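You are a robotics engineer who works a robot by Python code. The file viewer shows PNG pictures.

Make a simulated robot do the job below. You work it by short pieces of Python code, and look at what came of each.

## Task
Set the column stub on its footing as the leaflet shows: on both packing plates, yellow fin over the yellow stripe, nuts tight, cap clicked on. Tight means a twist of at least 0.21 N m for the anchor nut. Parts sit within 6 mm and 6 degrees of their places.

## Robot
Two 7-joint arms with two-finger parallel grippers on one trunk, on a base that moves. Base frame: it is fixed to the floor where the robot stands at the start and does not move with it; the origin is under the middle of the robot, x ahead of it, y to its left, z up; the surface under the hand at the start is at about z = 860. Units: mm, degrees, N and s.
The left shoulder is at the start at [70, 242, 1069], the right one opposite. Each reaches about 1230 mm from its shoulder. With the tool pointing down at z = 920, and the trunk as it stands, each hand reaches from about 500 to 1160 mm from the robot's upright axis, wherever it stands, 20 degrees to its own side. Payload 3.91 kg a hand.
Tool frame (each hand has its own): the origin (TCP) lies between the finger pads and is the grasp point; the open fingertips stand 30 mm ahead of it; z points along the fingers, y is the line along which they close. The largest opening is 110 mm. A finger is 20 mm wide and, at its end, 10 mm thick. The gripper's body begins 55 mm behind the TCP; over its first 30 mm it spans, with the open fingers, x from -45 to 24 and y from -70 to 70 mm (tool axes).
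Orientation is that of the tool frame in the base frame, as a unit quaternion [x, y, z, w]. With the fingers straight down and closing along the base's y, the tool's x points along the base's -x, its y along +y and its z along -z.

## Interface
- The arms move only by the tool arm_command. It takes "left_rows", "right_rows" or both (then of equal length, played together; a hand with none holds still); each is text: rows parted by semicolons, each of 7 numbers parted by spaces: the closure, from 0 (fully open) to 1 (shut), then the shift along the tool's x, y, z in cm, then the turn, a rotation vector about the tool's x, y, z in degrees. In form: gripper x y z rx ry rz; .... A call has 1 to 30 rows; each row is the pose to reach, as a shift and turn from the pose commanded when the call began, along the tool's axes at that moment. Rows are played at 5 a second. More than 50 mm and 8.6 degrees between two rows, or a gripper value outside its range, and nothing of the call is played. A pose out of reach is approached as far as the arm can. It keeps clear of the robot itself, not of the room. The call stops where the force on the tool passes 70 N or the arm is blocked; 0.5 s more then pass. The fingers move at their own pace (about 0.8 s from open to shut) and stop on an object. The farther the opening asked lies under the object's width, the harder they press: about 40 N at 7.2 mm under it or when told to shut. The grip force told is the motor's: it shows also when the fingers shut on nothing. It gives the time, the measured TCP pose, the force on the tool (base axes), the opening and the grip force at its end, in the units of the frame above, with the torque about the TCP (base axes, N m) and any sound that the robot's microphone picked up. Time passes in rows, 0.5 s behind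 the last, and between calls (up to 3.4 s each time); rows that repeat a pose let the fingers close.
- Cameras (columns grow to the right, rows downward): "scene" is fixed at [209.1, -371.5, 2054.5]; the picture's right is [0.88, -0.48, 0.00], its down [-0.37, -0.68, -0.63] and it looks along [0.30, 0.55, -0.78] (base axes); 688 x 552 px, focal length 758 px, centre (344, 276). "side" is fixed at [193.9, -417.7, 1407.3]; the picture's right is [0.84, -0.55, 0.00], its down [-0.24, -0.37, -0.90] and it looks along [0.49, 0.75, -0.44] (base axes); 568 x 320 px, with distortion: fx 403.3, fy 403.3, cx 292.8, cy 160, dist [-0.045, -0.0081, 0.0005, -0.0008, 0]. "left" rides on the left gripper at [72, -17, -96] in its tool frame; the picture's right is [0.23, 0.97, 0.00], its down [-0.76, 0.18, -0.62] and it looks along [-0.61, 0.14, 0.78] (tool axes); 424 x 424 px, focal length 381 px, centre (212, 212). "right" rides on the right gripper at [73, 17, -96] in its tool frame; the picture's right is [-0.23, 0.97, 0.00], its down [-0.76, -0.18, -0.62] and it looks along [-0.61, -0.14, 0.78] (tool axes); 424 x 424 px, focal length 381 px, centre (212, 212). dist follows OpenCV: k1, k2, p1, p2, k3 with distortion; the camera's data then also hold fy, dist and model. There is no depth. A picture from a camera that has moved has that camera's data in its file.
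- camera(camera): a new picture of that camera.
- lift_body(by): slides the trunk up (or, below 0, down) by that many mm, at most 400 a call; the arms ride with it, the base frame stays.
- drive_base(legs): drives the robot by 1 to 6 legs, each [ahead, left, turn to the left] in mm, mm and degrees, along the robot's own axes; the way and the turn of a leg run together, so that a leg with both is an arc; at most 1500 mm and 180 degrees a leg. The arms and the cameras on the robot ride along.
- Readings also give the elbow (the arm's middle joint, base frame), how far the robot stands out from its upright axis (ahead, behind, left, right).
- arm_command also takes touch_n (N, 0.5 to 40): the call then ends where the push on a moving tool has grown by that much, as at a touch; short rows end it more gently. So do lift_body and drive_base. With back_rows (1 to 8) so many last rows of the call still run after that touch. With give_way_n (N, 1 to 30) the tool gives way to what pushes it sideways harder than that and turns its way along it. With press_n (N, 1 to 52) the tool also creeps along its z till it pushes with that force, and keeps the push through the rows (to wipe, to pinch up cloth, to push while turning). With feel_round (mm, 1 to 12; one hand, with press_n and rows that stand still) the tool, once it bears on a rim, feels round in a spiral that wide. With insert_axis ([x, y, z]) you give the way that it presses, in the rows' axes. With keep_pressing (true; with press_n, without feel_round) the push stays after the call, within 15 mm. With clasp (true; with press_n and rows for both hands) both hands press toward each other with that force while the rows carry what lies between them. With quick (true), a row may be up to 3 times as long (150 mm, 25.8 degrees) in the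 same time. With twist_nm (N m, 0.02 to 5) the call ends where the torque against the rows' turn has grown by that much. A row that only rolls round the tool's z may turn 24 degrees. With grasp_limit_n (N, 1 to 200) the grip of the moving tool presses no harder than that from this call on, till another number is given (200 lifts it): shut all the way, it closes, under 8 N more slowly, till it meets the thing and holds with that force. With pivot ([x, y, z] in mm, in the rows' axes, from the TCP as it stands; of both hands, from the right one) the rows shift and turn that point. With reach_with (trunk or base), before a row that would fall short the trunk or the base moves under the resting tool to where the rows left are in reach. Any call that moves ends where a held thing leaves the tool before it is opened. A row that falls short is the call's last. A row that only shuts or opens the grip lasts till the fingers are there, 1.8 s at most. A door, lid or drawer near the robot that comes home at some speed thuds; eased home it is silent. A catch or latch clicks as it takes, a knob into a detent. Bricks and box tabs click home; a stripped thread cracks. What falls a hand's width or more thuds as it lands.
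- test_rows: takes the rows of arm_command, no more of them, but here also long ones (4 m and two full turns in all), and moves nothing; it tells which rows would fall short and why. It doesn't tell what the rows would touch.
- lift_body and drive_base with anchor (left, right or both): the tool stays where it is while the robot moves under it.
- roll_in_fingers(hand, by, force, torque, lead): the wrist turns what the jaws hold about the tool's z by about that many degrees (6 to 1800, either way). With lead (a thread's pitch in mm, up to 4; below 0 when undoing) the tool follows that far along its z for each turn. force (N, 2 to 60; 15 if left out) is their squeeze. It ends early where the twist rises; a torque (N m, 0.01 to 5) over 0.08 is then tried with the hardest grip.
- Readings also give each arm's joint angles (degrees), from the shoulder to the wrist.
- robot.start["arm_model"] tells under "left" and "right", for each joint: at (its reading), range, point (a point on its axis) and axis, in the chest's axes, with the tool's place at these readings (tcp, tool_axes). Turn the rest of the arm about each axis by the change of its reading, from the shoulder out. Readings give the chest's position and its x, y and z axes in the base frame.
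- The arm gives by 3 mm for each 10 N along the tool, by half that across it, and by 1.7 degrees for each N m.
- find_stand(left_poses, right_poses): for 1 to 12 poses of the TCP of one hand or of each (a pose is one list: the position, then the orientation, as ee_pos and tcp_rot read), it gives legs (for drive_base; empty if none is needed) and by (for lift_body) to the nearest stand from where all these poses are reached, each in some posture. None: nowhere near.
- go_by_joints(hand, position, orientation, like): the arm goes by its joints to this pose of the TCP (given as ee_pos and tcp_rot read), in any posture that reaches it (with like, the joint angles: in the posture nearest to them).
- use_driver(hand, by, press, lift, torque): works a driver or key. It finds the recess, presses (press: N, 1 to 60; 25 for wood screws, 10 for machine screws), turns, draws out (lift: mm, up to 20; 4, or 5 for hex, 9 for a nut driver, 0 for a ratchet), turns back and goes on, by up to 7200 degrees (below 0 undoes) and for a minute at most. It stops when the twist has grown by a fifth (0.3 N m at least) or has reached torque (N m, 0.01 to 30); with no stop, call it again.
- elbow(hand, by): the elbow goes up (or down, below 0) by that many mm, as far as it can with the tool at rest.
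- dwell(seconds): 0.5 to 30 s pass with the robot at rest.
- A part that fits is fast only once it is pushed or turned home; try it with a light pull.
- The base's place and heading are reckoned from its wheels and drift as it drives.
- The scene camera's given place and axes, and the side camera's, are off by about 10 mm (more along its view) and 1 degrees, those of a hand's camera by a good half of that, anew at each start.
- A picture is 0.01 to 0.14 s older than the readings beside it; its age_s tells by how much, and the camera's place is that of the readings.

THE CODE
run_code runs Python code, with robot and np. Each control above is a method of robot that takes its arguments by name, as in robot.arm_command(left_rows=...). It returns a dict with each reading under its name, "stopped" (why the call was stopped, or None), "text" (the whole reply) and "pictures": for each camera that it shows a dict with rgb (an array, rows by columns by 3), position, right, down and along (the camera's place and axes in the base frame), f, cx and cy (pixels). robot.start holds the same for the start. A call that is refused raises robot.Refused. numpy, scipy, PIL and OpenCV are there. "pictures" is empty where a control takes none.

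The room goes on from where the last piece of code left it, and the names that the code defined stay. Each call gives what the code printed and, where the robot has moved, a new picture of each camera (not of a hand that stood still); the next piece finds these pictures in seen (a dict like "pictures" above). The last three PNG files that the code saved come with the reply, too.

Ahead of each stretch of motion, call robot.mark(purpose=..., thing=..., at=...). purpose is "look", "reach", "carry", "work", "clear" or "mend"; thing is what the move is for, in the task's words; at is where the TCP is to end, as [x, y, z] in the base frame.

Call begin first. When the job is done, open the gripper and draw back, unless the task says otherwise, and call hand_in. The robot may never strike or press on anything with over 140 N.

Request:
begin()

```text
The code runs in /workdir/runs/start0.
time_s: 0.0
left_ee_pos: [464.2, 530.1, 1221.9]
left_tcp_rot: [-0.001, 1.0, -0.001, 0.0]
left_force: [-0.3, -0.1, 0.2]
left_wrist_torque: [0.02, -0.03, -0.01]
left_gripper_width: 110.0
left_finger_force: 0.0
left_joint angles: [22.9, 116.3, 3.3, 119.3, 125.1, -100.1, 27.9]
left_elbow: [9.1, 726.4, 1307.4]
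right_ee_pos: [758.2, 41.5, 1227.3]
right_tcp_rot: [0.0, 1.0, -0.001, 0.0]
right_force: [0.3, 0.1, -0.4]
right_wrist_torque: [-0.04, 0.01, -0.02]
right_gripper_width: 110.0
right_finger_force: 0.0
right_joint angles: [103.2, 18.2, -69.0, 85.6, -78.6, 115.2, -107.8]
right_elbow: [579.4, -377.8, 1199.5]
trunk travel left (down, up): [-514.0, 426.0]
robot x, y, heading: [-0.9, 0.6, 0.0]
stands out: [816.0, 270.0, 829.0, 467.0]
chest position: [7.8, 4.6, 1068.5]
chest axes: [[1.0, 0.0, -0.0074], [0.0, 1.0, -0.0036], [0.0074, 0.0036, 1.0]]
at 0 s; pictures: scene, right, left, side
```

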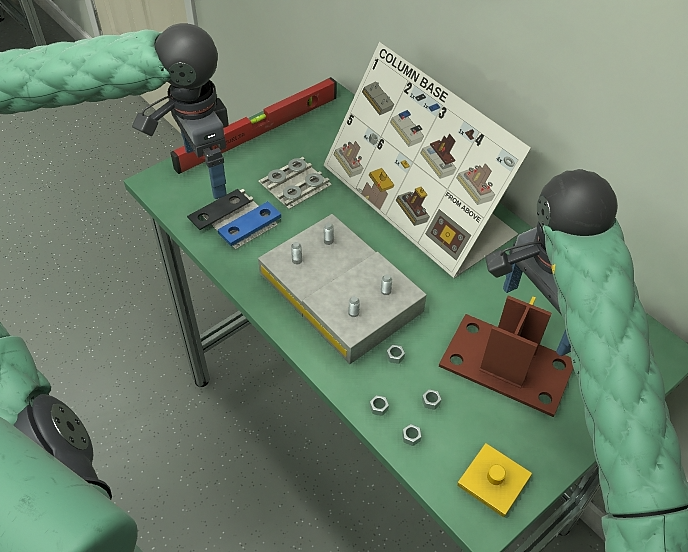

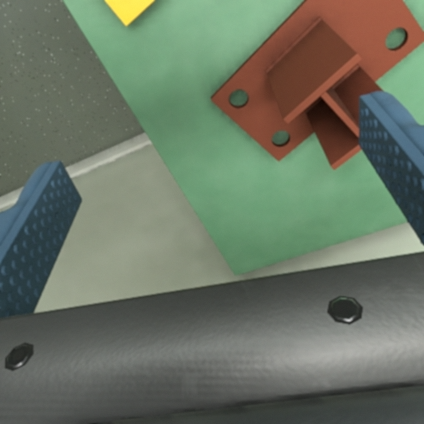

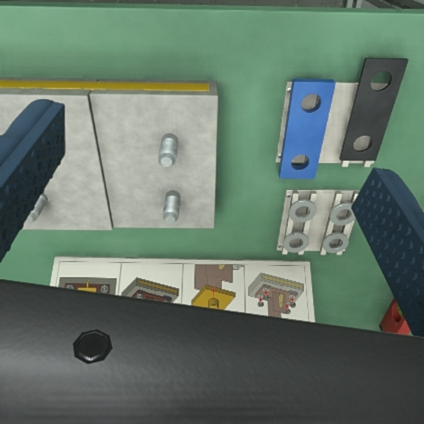

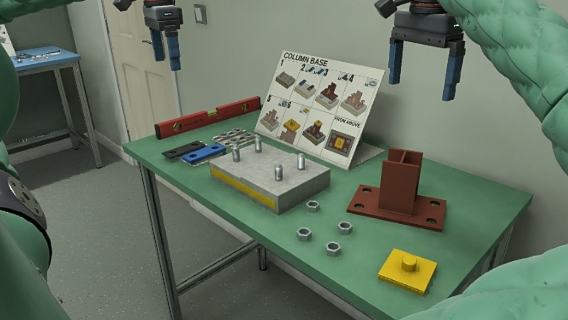

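```python
from PIL import Image
import cv2, os
P=robot.start["pictures"]
print(robot.start.keys())
for k,v in P.items():
    print(k,{a:b for a,b in v.items() if a!='rgb'})
def crop(pic,box,s,name):
    im=pic['rgb'] if isinstance(pic,dict) else pic
    im=Image.fromarray(np.asarray(im).astype(np.uint8)).crop(box)
    im=im.resize((int(im.width*s),int(im.height*s)),Image.LANCZOS); im.save(name)
crop(P['scene'],(310,30,540,290),5,'a.png')
crop(P['scene'],(160,130,450,380),4.5,'b.png')
crop(P['scene'],(350,270,610,530),4.5,'c.png')
print(robot.start['arm_model'])
```

```text
dict_keys(['stopped', 'text', 'time_s', 'left_ee_pos', 'left_tcp_rot', 'left_force', 'left_wrist_torque', 'left_gripper_width', 'left_finger_force', 'left_joint angles', 'left_elbow', 'right_ee_pos', 'right_tcp_rot', 'right_force', 'right_wrist_torque', 'right_gripper_width', 'right_finger_force', 'right_joint angles', 'right_elbow', 'trunk travel left (down, up)', 'robot x, y, heading', 'stands out', 'chest position', 'chest axes', 'pictures', 'arm_model'])
scene {'position': array([ 209.1, -371.5, 2054.5]), 'right': array([ 0.8773, -0.48  ,  0.    ]), 'down': array([-0.3739, -0.6834, -0.627 ]), 'along': array([ 0.3009,  0.55  , -0.7791]), 'f': 758.3, 'cx': 344.0, 'cy': 276.0, 'age_s': 0.115}
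right {'position': array([ 684.5,   57.2, 1322.7]), 'right': array([ 0.2271,  0.9738, -0.002 ]), 'down': array([ 0.762 , -0.1764,  0.623 ]), 'along': array([ 0.6064, -0.143 , -0.7822]), 'f': 381.1, 'cx': 212.0, 'cy': 212.0, 'age_s': 0.101}
left {'position': array([ 391.5,  514. , 1318.1]), 'right': array([-0.2282,  0.9736, -0.0013]), 'down': array([0.7621, 0.1795, 0.6222]), 'along': array([ 0.6059,  0.1409, -0.783 ]), 'f': 381.1, 'cx': 212.0, 'cy': 212.0, 'age_s': 0.128}
side {'position': array([ 193.9, -417.7, 1407.3]), 'right': array([ 0.8376, -0.5463,  0.    ]), 'down': array([-0.2389, -0.3662, -0.8993]), 'along': array([ 0.4913,  0.7533, -0.4373]), 'f': 403.3, 'cx': 292.8, 'cy': 160.0, 'fy': 403.3, 'dist': array([-0.045 , -0.0081,  0.0005, -0.0008,  0.    ]), 'model': 'radial', 'age_s': 0.115}
{'left': {'at': [22.9, 116.35, 3.31, 119.26, 125.08, -100.14, 27.89], 'range': [[-66.0, 170.0], [-23.0, 147.0], [-147.0, 147.0], [2.0, 144.0], [-164.0, 164.0], [-115.0, 115.0], [-172.0, 172.0]], 'point': [[62.1, 152.0, 1.8], [62.1, 238.6, 2.1], [33.6, 383.7, 68.7], [0.3, 721.4, 240.7], [149.5, 676.2, 291.6], [444.1, 519.7, 354.6], [444.9, 520.1, 299.6]], 'axis': [[0.0, -1.0, -0.0036], [0.9183, -0.0014, 0.3959], [0.1757, -0.8946, -0.4108], [0.4072, 0.446, -0.797], [-0.8678, 0.461, -0.1854], [-0.467, -0.8842, -0.0122], [-0.0141, -0.0064, 0.9999]], 'slides': [False, False, False, False, False, False, False], 'tcp': [446.8, 521.0, 164.6], 'tool_axes': [[-0.9999, -0.0006, -0.0141], [-0.0007, 1.0, 0.0064], [0.0141, 0.0064, -0.9999]]}, 'right': {'at': [103.19, 18.24, -69.04, 85.59, -78.57, 115.24, -107.77], 'range': [[-66.0, 170.0], [-23.0, 147.0], [-147.0, 147.0], [2.0, 144.0], [-164.0, 164.0], [-115.0, 115.0], [-172.0, 172.0]], 'point': [[62.1, -159.8, 0.6], [62.1, -246.4, 0.3], [211.9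, -297.3, 36.4], [568.7, -383.2, 136.1], [645.5, -260.2, 212.7], [737.2, 31.3, 360.5], [738.0, 31.6, 305.5]], 'axis': [[0.0, -1.0, -0.0036], [0.2353, 0.0036, -0.9719], [0.9231, -0.3138, 0.2224], [-0.3285, -0.3429, 0.88], [0.2702, 0.8587, 0.4355], [-0.9522, 0.3054, -0.0113], [0.0139, 0.0061, -0.9999]], 'slides': [False, False, False, False, False, False, False], 'tcp': [739.9, 32.4, 170.6], 'tool_axes': [[-0.9999, 0.0001, -0.0139], [0.0001, 1.0, 0.0061], [0.0139, 0.0061, -0.9999]]}}
at 0 s; pictures: a.png, b.png, c.png
```

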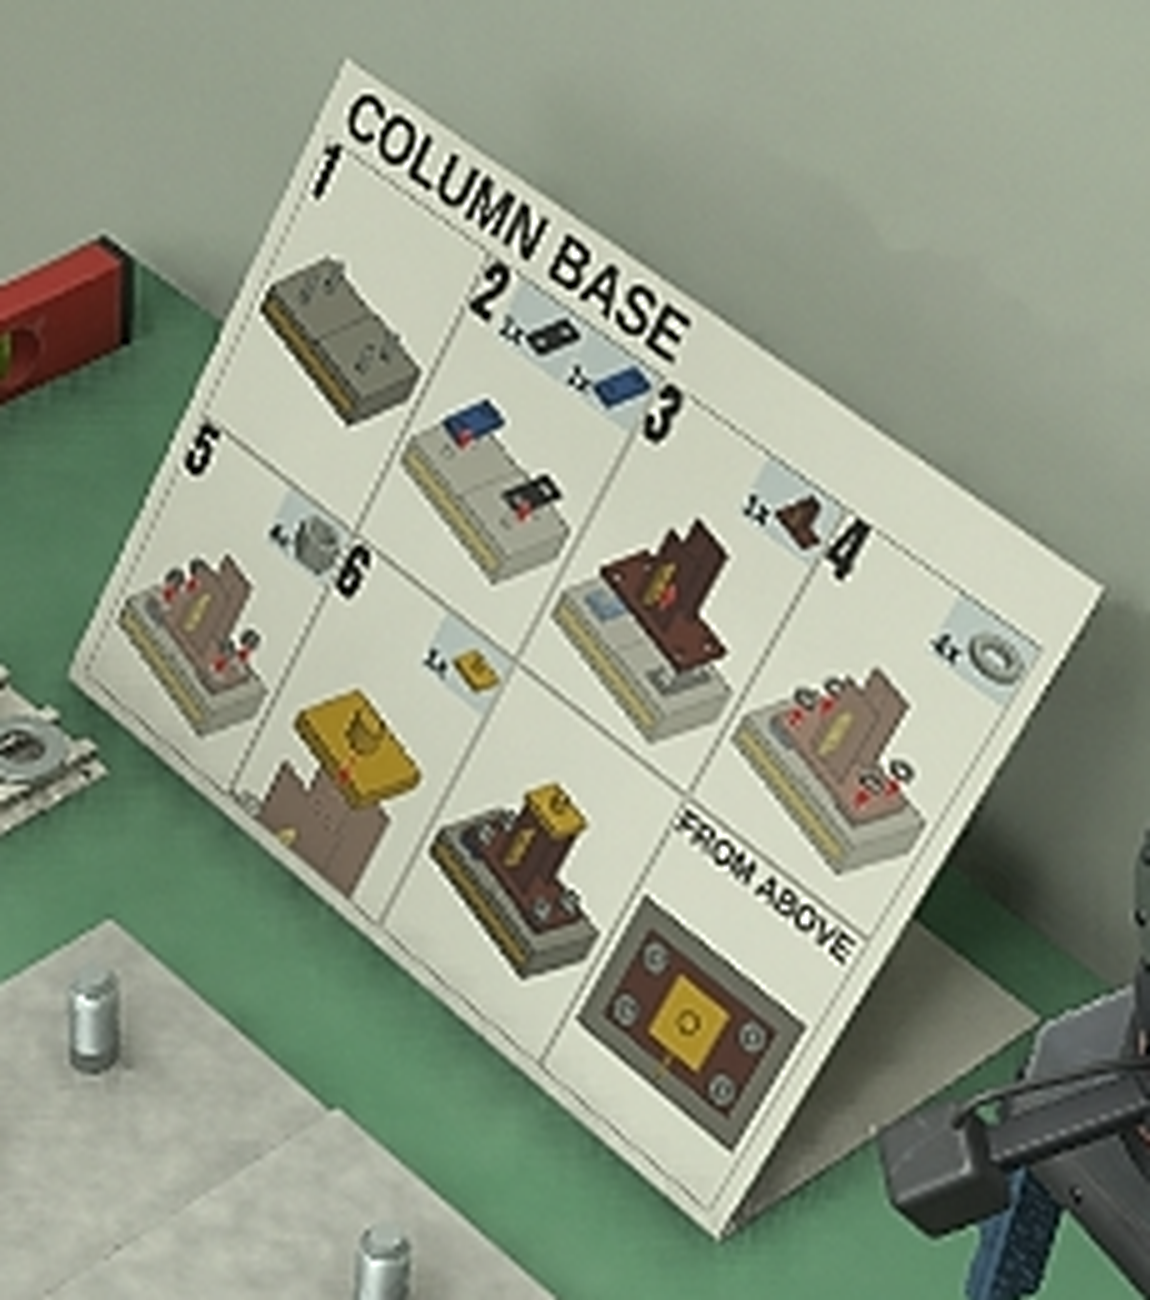

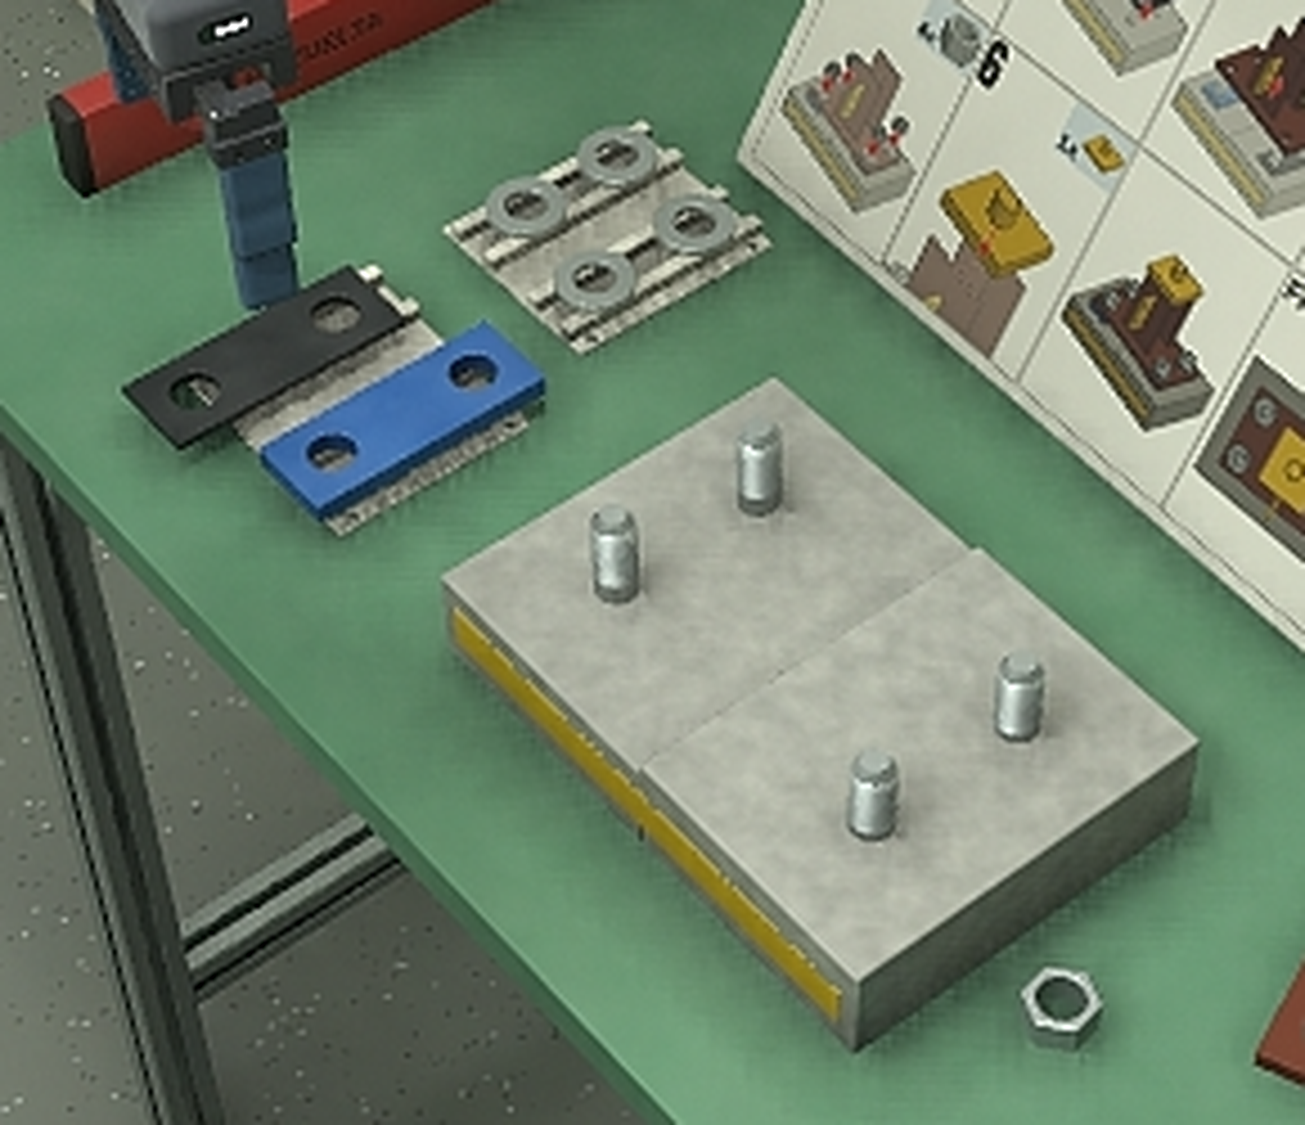

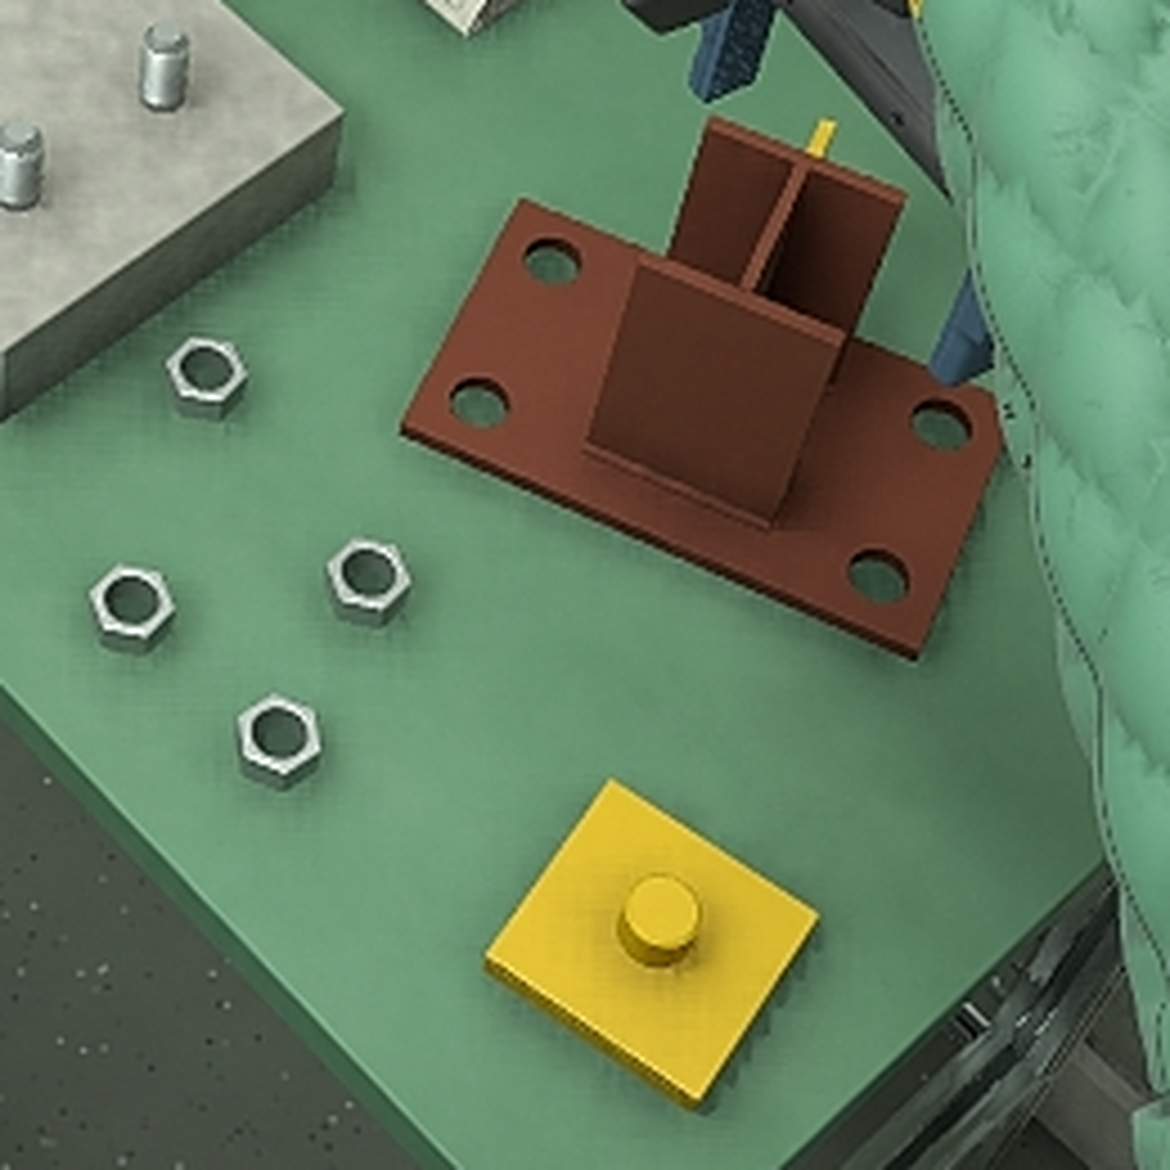

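```python
def snap(cam,n=6):
    ims=[];
    for i in range(n):
        r=robot.camera(camera=cam)
        p=r['pictures'][cam]; ims.append(p['rgb'].astype(float))
    p=dict(p); p['rgb']=np.clip(np.mean(ims,0),0,255).astype(np.uint8); p['rgbf']=np.mean(ims,0)
    p['r']={k:v for k,v in r.items() if k!='pictures'}
    return p
S0={c:snap(c) for c in ['scene','side','left','right']}
print(S0['left']['r'])
crop(S0['left'],(0,0,424,340),3,'a.png')
crop(S0['right'],(60,0,424,290),3.5,'b.png')
crop(S0['side'],(140,40,470,310),4,'c.png')
```

```text
{'stopped': None, 'text': 'taken', 'taken': ''}
at 0 s; pictures: a.png, b.png, c.png
```

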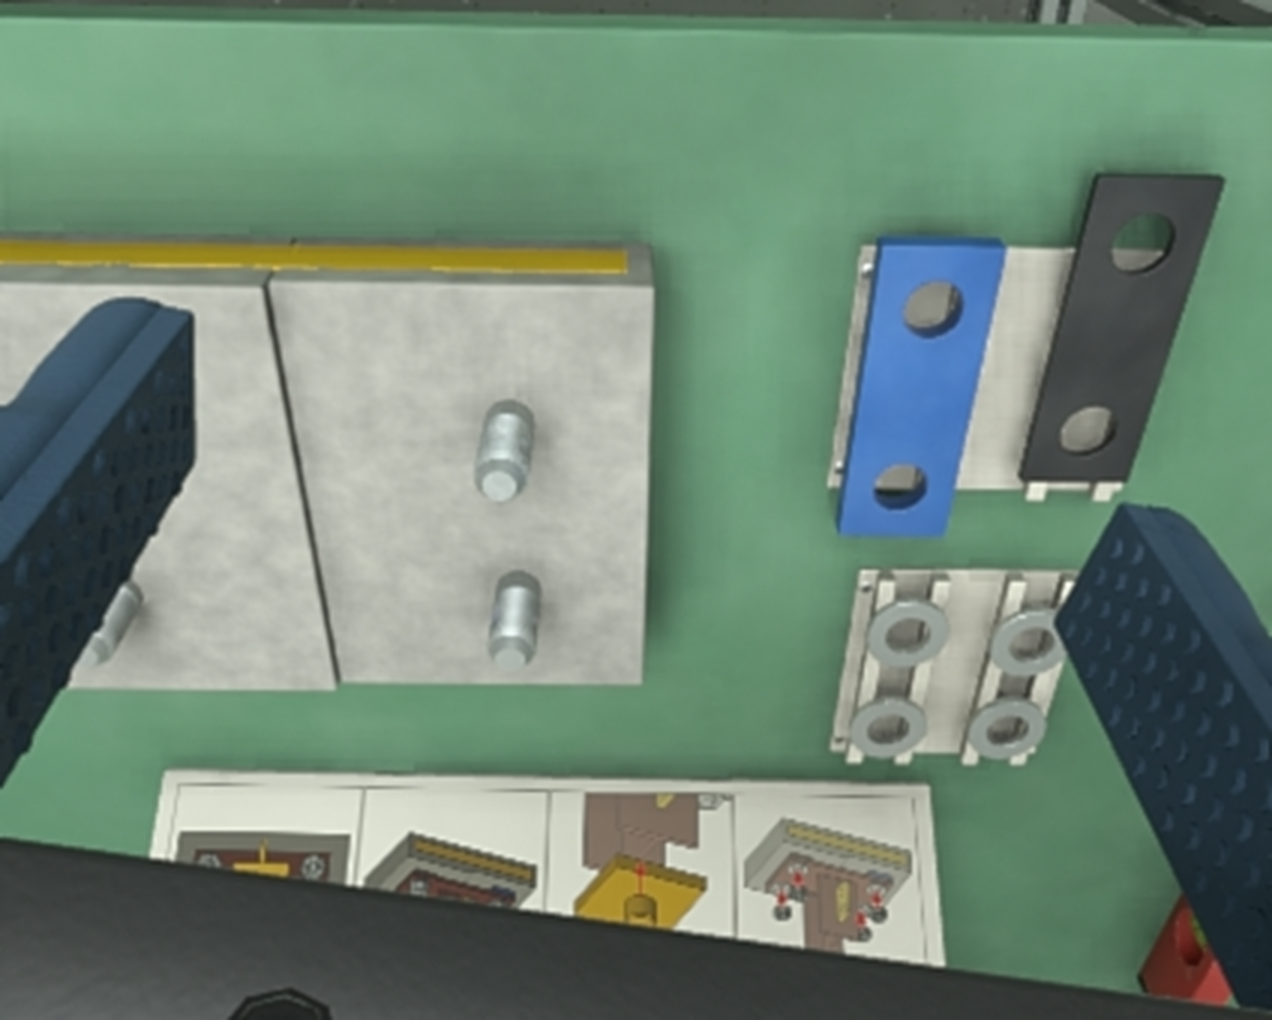

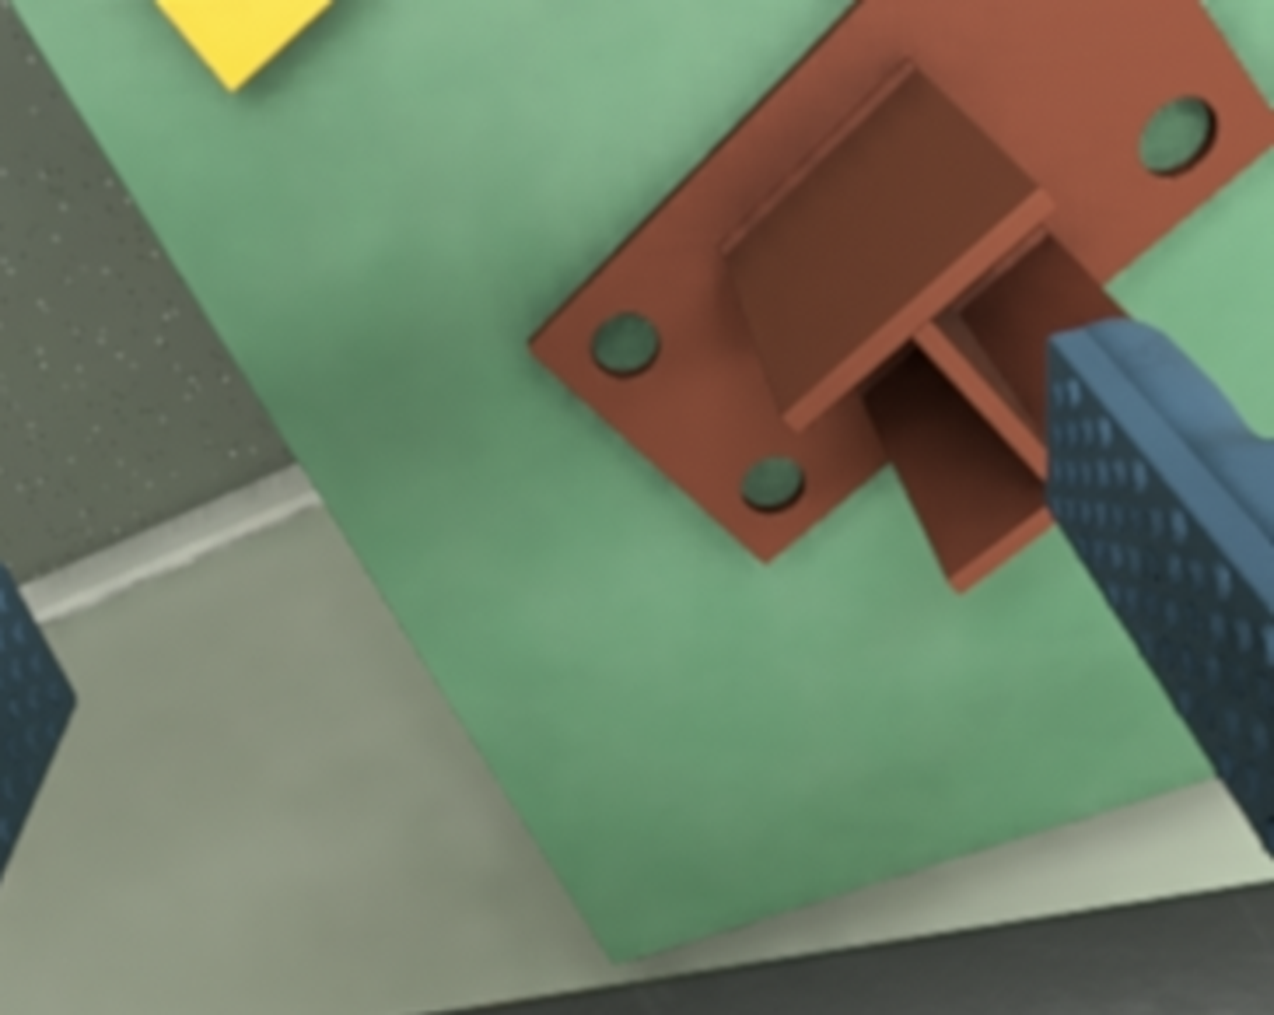

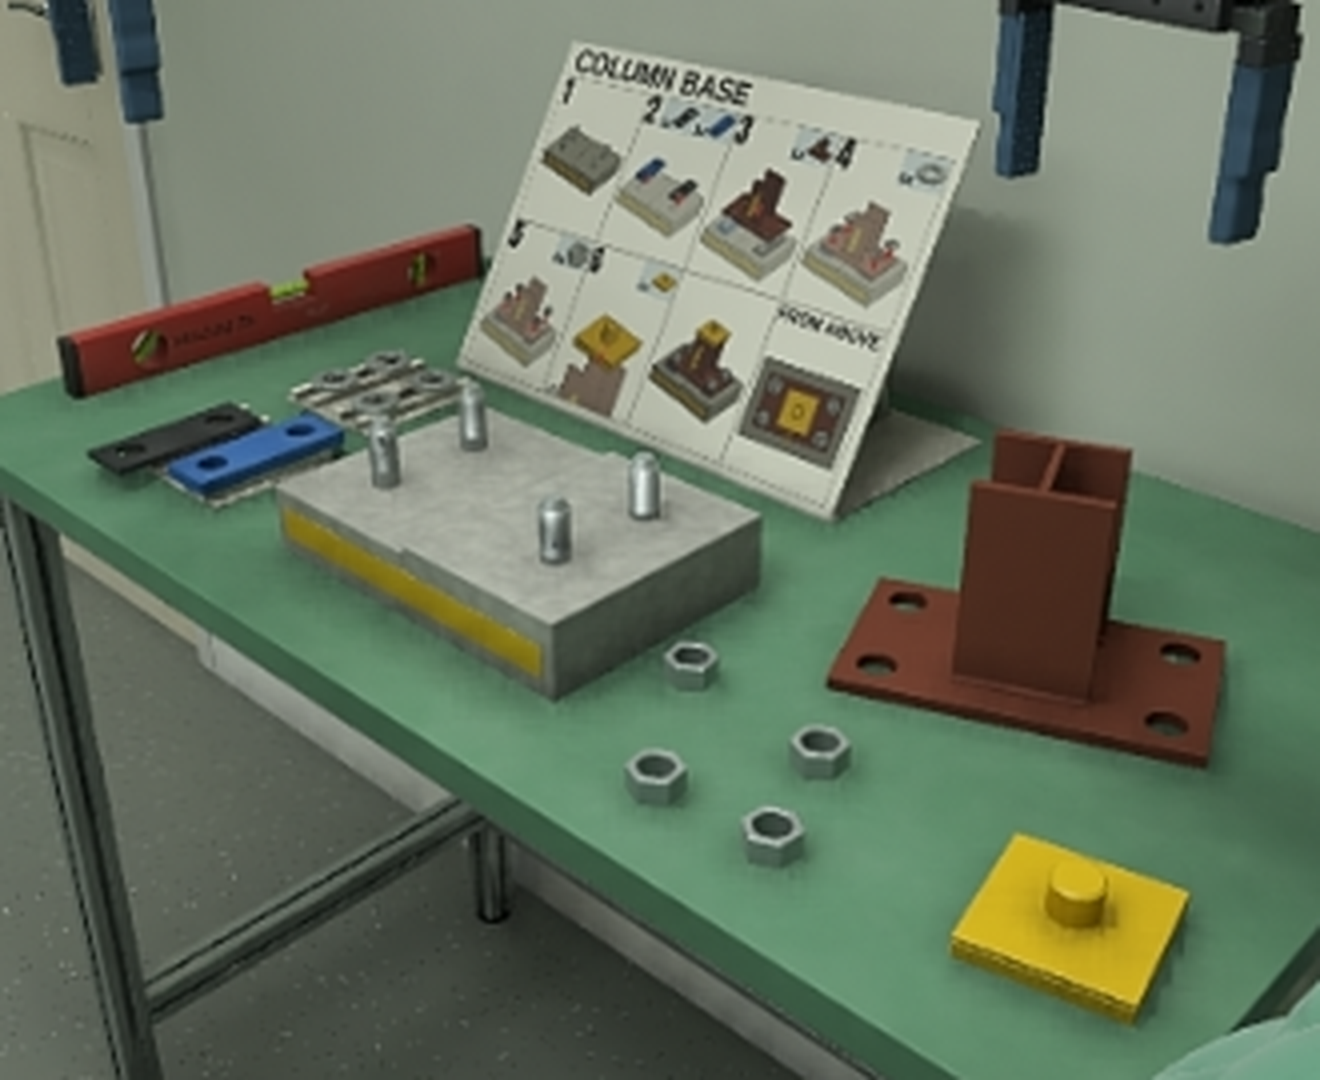

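```python
from scipy.spatial.transform import Rotation as Ro
from scipy.optimize import least_squares
np.set_printoptions(precision=2,suppress=True,linewidth=160)
def camR(p):
    M=np.array([p['right'],p['down'],p['along']],float).T
    u,s,vt=np.linalg.svd(M); return u@vt
def mkcam(p):
    return dict(C=np.array(p['position'],float),R=camR(p),f=p['f'],cx=p['cx'],cy=p['cy'],dist=p.get('dist'))
def proj(c,X):
    X=np.asarray(X,float); q=(X-c['C'])@c['R']
    x=q[...,0]/q[...,2]; y=q[...,1]/q[...,2]
    if c.get('dist') is not None:
        k1,k2,p1,p2,k3=c['dist']; r2=x*x+y*y; g=1+k1*r2+k2*r2*r2+k3*r2**3
        x,y=x*g+2*p1*x*y+p2*(r2+2*x*x), y*g+p1*(r2+2*y*y)+2*p2*x*y
    return np.stack([c['f']*x+c['cx'],c['f']*y+c['cy']],-1)
def ray(c,uv):
    x=(uv[0]-c['cx'])/c['f']; y=(uv[1]-c['cy'])/c['f']
    if c.get('dist') is not None:
        x,y=cv2.undistortPoints(np.array([[[x,y]]],float),np.eye(3),np.array(c['dist'],float))[0,0]
    d=c['R']@np.array([x,y,1.]); return d/np.linalg.norm(d)
def onz(c,uv,z):
    d=ray(c,uv); return c['C']+d*(z-c['C'][2])/d[2]
def tri(obs):
    A=np.zeros((3,3));b=np.zeros(3)
    for c,uv in obs:
        d=ray(c,uv);M=np.eye(3)-np.outer(d,d);A+=M;b+=M@c['C']
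    return np.linalg.solve(A,b)
from PIL import ImageDraw
def gcrop(pic,box,s,name=None,step=10,pts=None,lines=None,gamma=1.0):
    im=pic['rgb'] if isinstance(pic,dict) else pic
    im=(255*(np.asarray(im)/255.)**gamma).astype(np.uint8)
    im=Image.fromarray(im).crop(box)
    im=im.resize((int(im.width*s),int(im.height*s)),Image.BICUBIC)
    d=ImageDraw.Draw(im)
    if step:
        for u in range((box[0]//step+1)*step,box[2],step):
            x=(u-box[0])*s; d.line([x,0,x,8],fill=(255,0,255)); d.text((x+2,8),str(u),fill=(255,0,255))
        for v in range((box[1]//step+1)*step,box[3],step):
            y=(v-box[1])*s; d.line([0,y,8,y],fill=(255,0,255)); d.text((10,y-4),str(v),fill=(255,0,255))
    if pts is not None:
        for u,v in pts:
            x=(u-box[0])*s;y=(v-box[1])*s; d.line([x-5,y,x+5,y],fill=(255,0,0)); d.line([x,y-5,x,y+5],fill=(255,0,0))
    if lines is not None:
        for L in lines:
            d.line([((u-box[0])*s,(v-box[1])*s) for u,v in L],fill=(255,0,0))
    if name: im.save(name)
    return im
gcrop(S0['scene'],(180,150,340,270),8,'a.png')
gcrop(S0['scene'],(250,205,435,370),7,'b.png')
gcrop(S0['left'],(260,50,420,270),6,'c.png')
```

```text
at 0 s; pictures: a.png, b.png, c.png
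```

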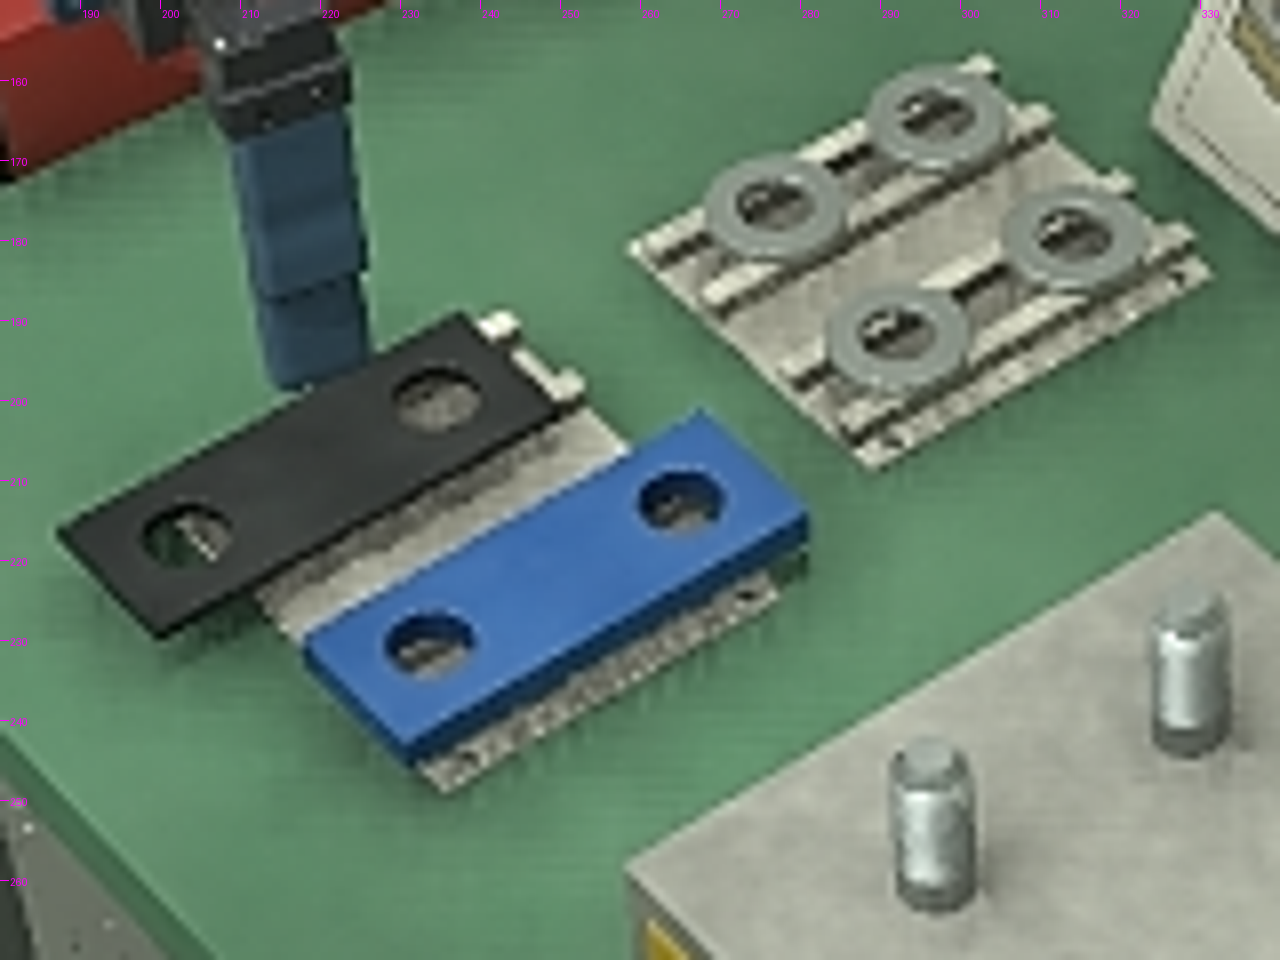

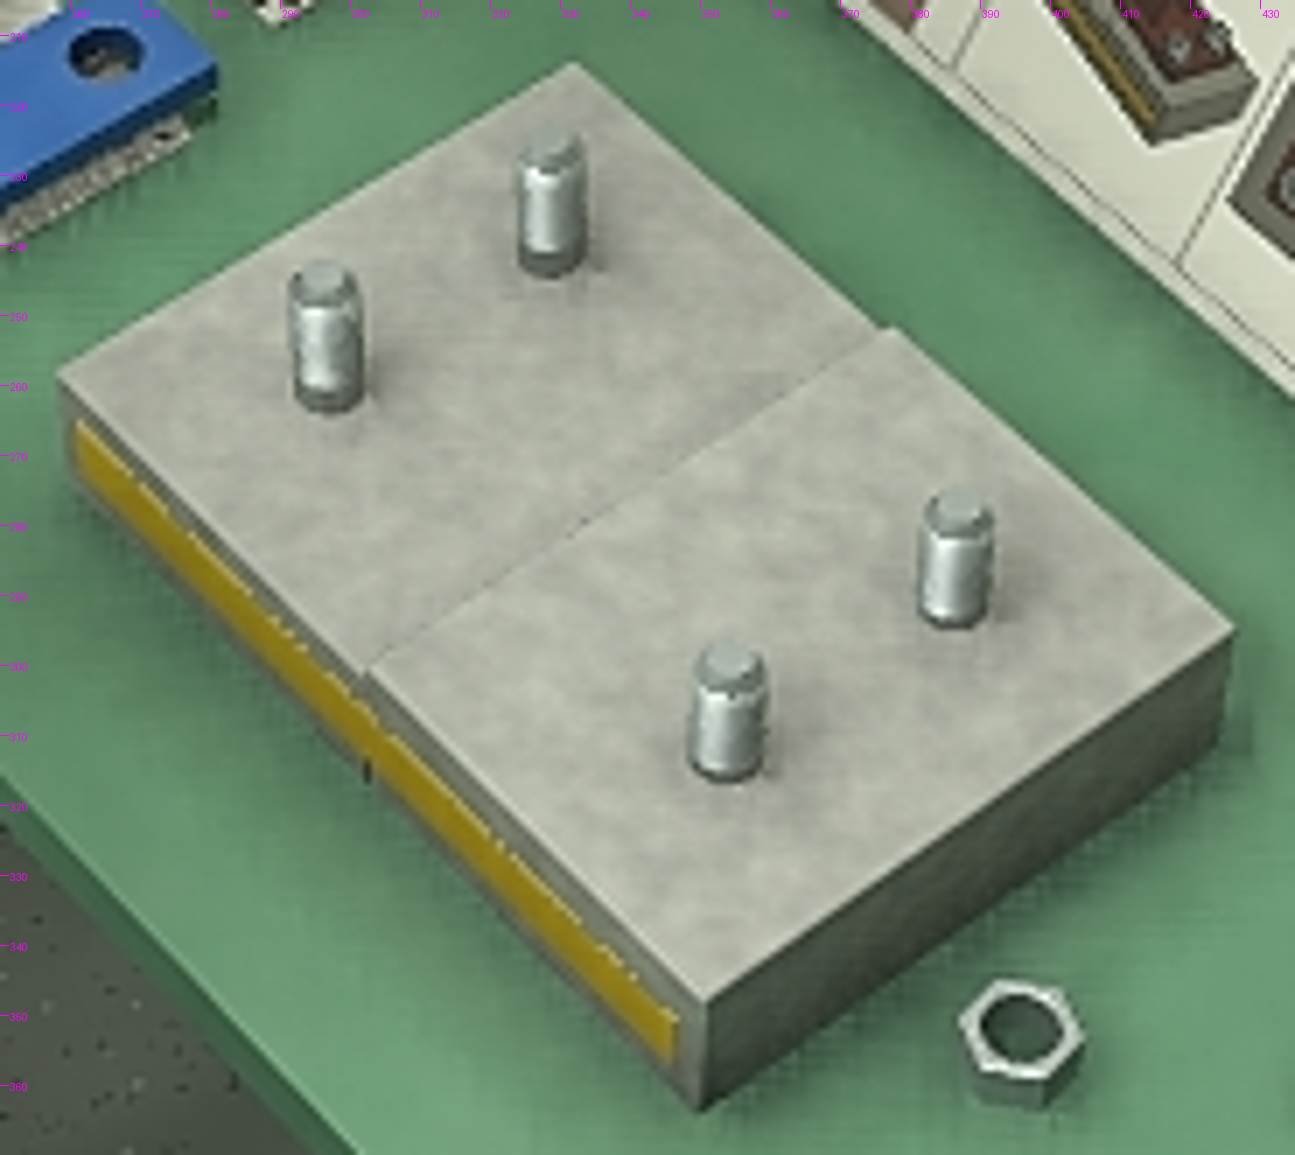

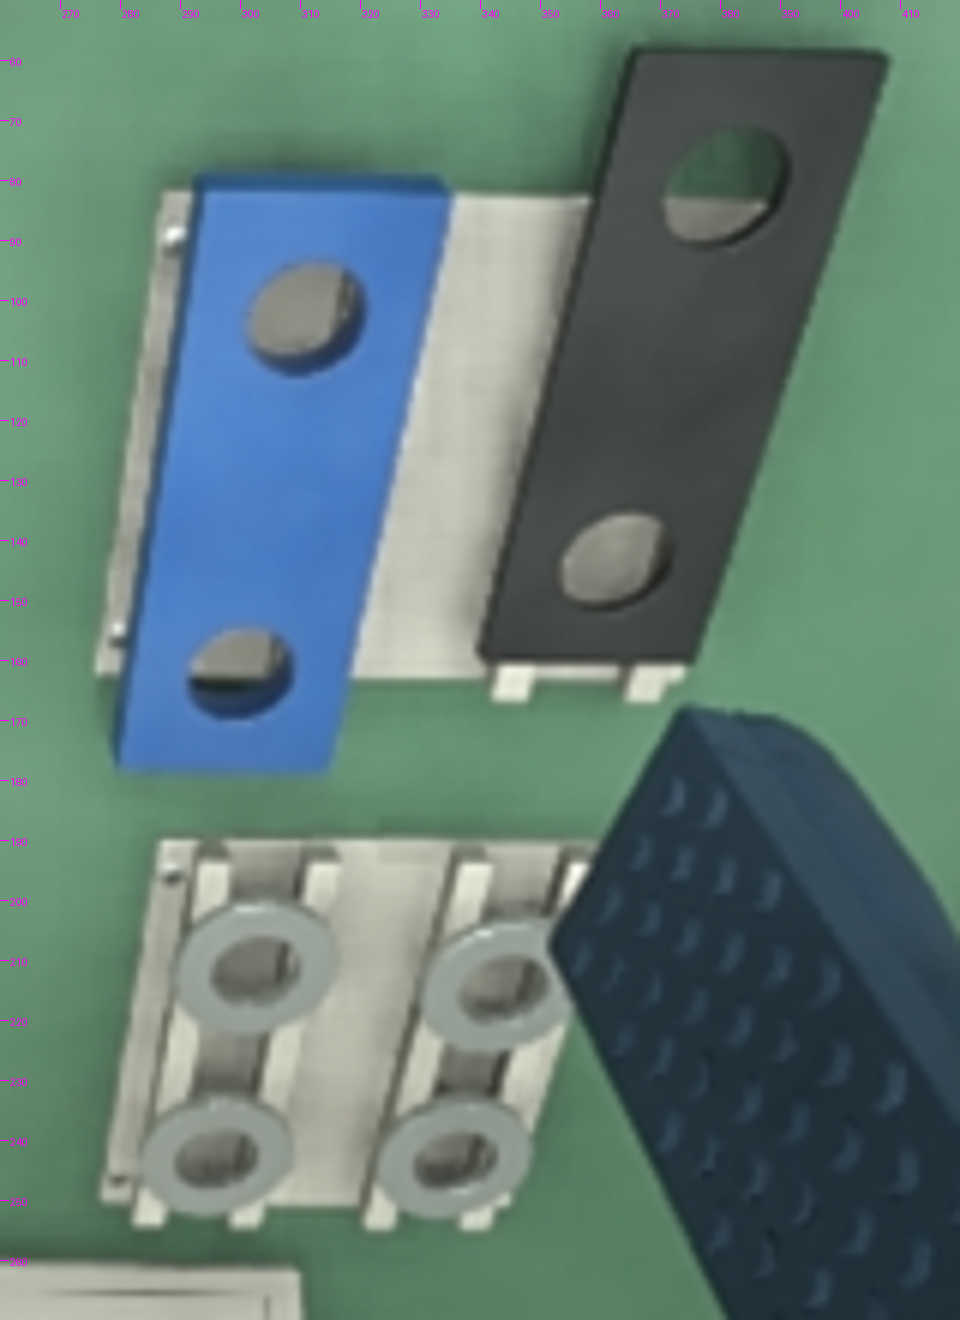

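```python
gcrop(S0['side'],(150,115,340,220),7,'a.png')
gcrop(S0['side'],(285,135,460,305),7,'b.png')
gcrop(S0['scene'],(425,285,590,425),8,'c.png')
```

```text
at 0 s; pictures: a.png, b.png, c.png
```

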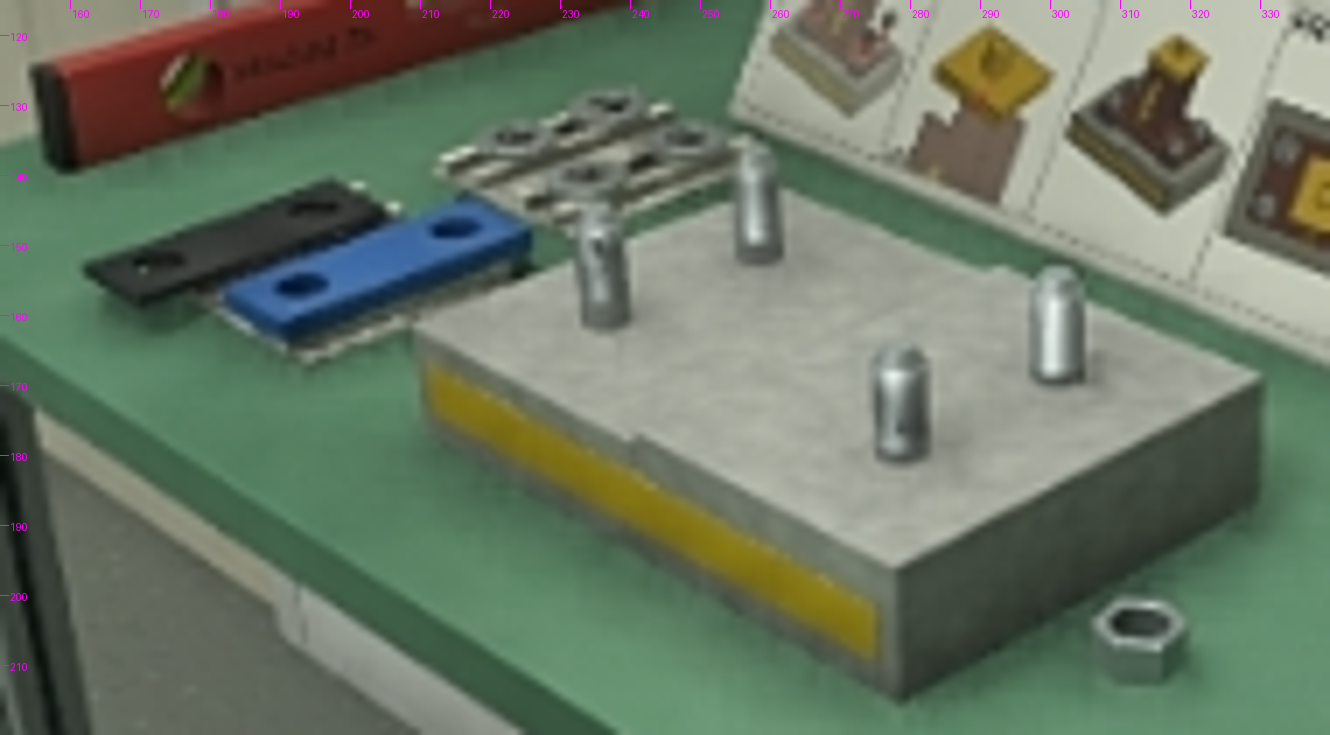

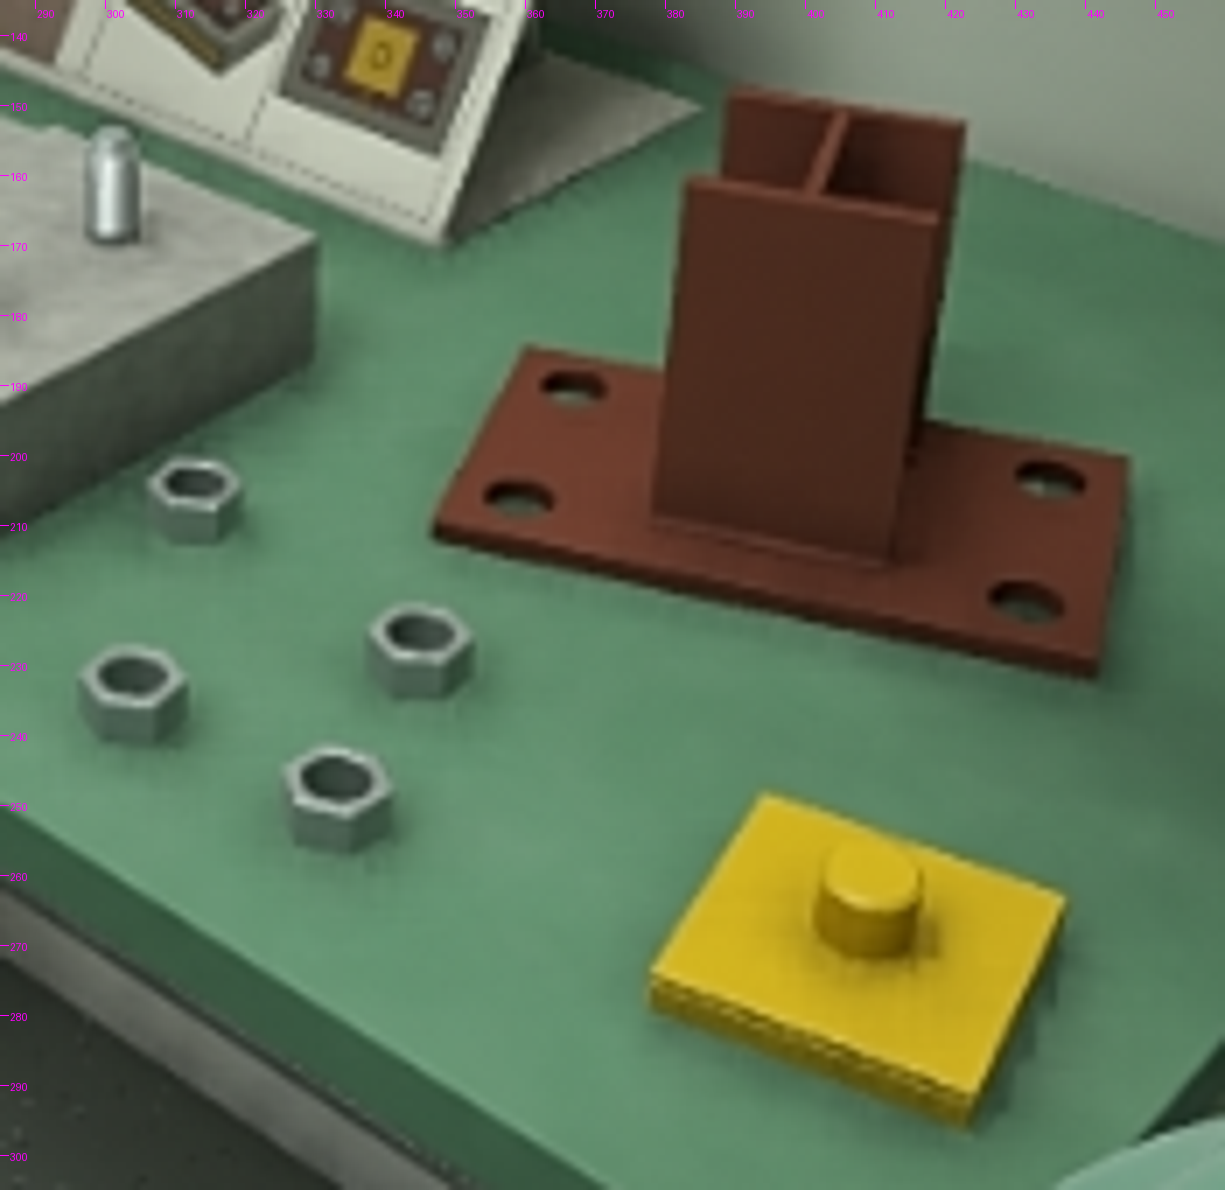

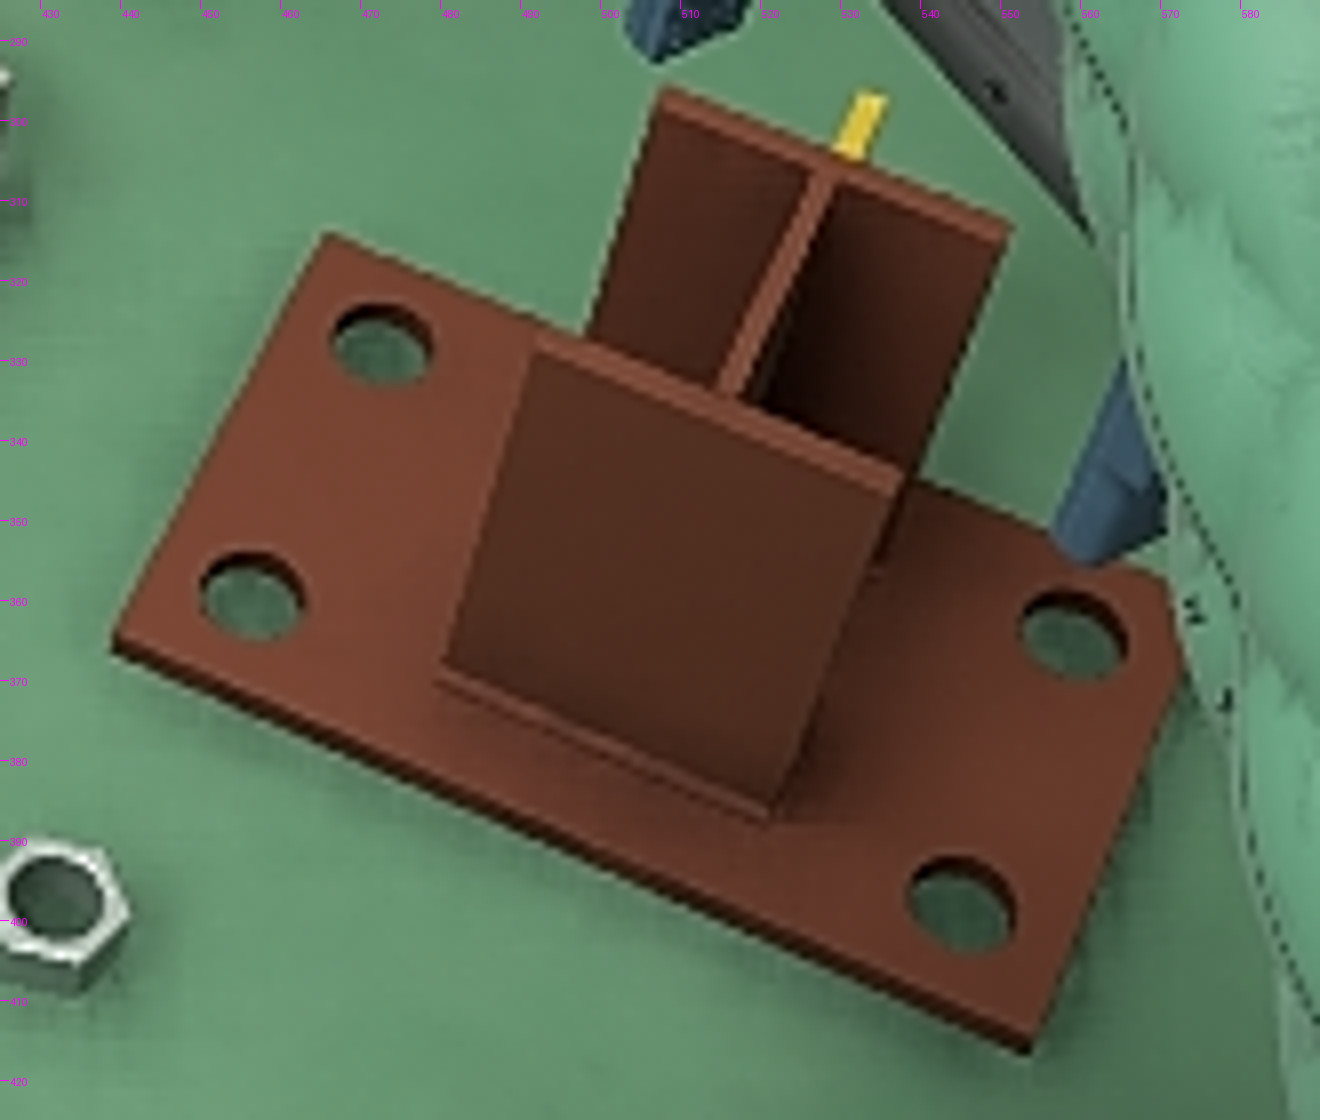

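```python
gcrop(S0['scene'],(360,335,545,525),7,'a.png')
gcrop(S0['left'],(10,70,230,270),6,'b.png')
gcrop(S0['right'],(200,0,424,200),6,'c.png')
```

```text
at 0 s; pictures: a.png, b.png, c.png
```

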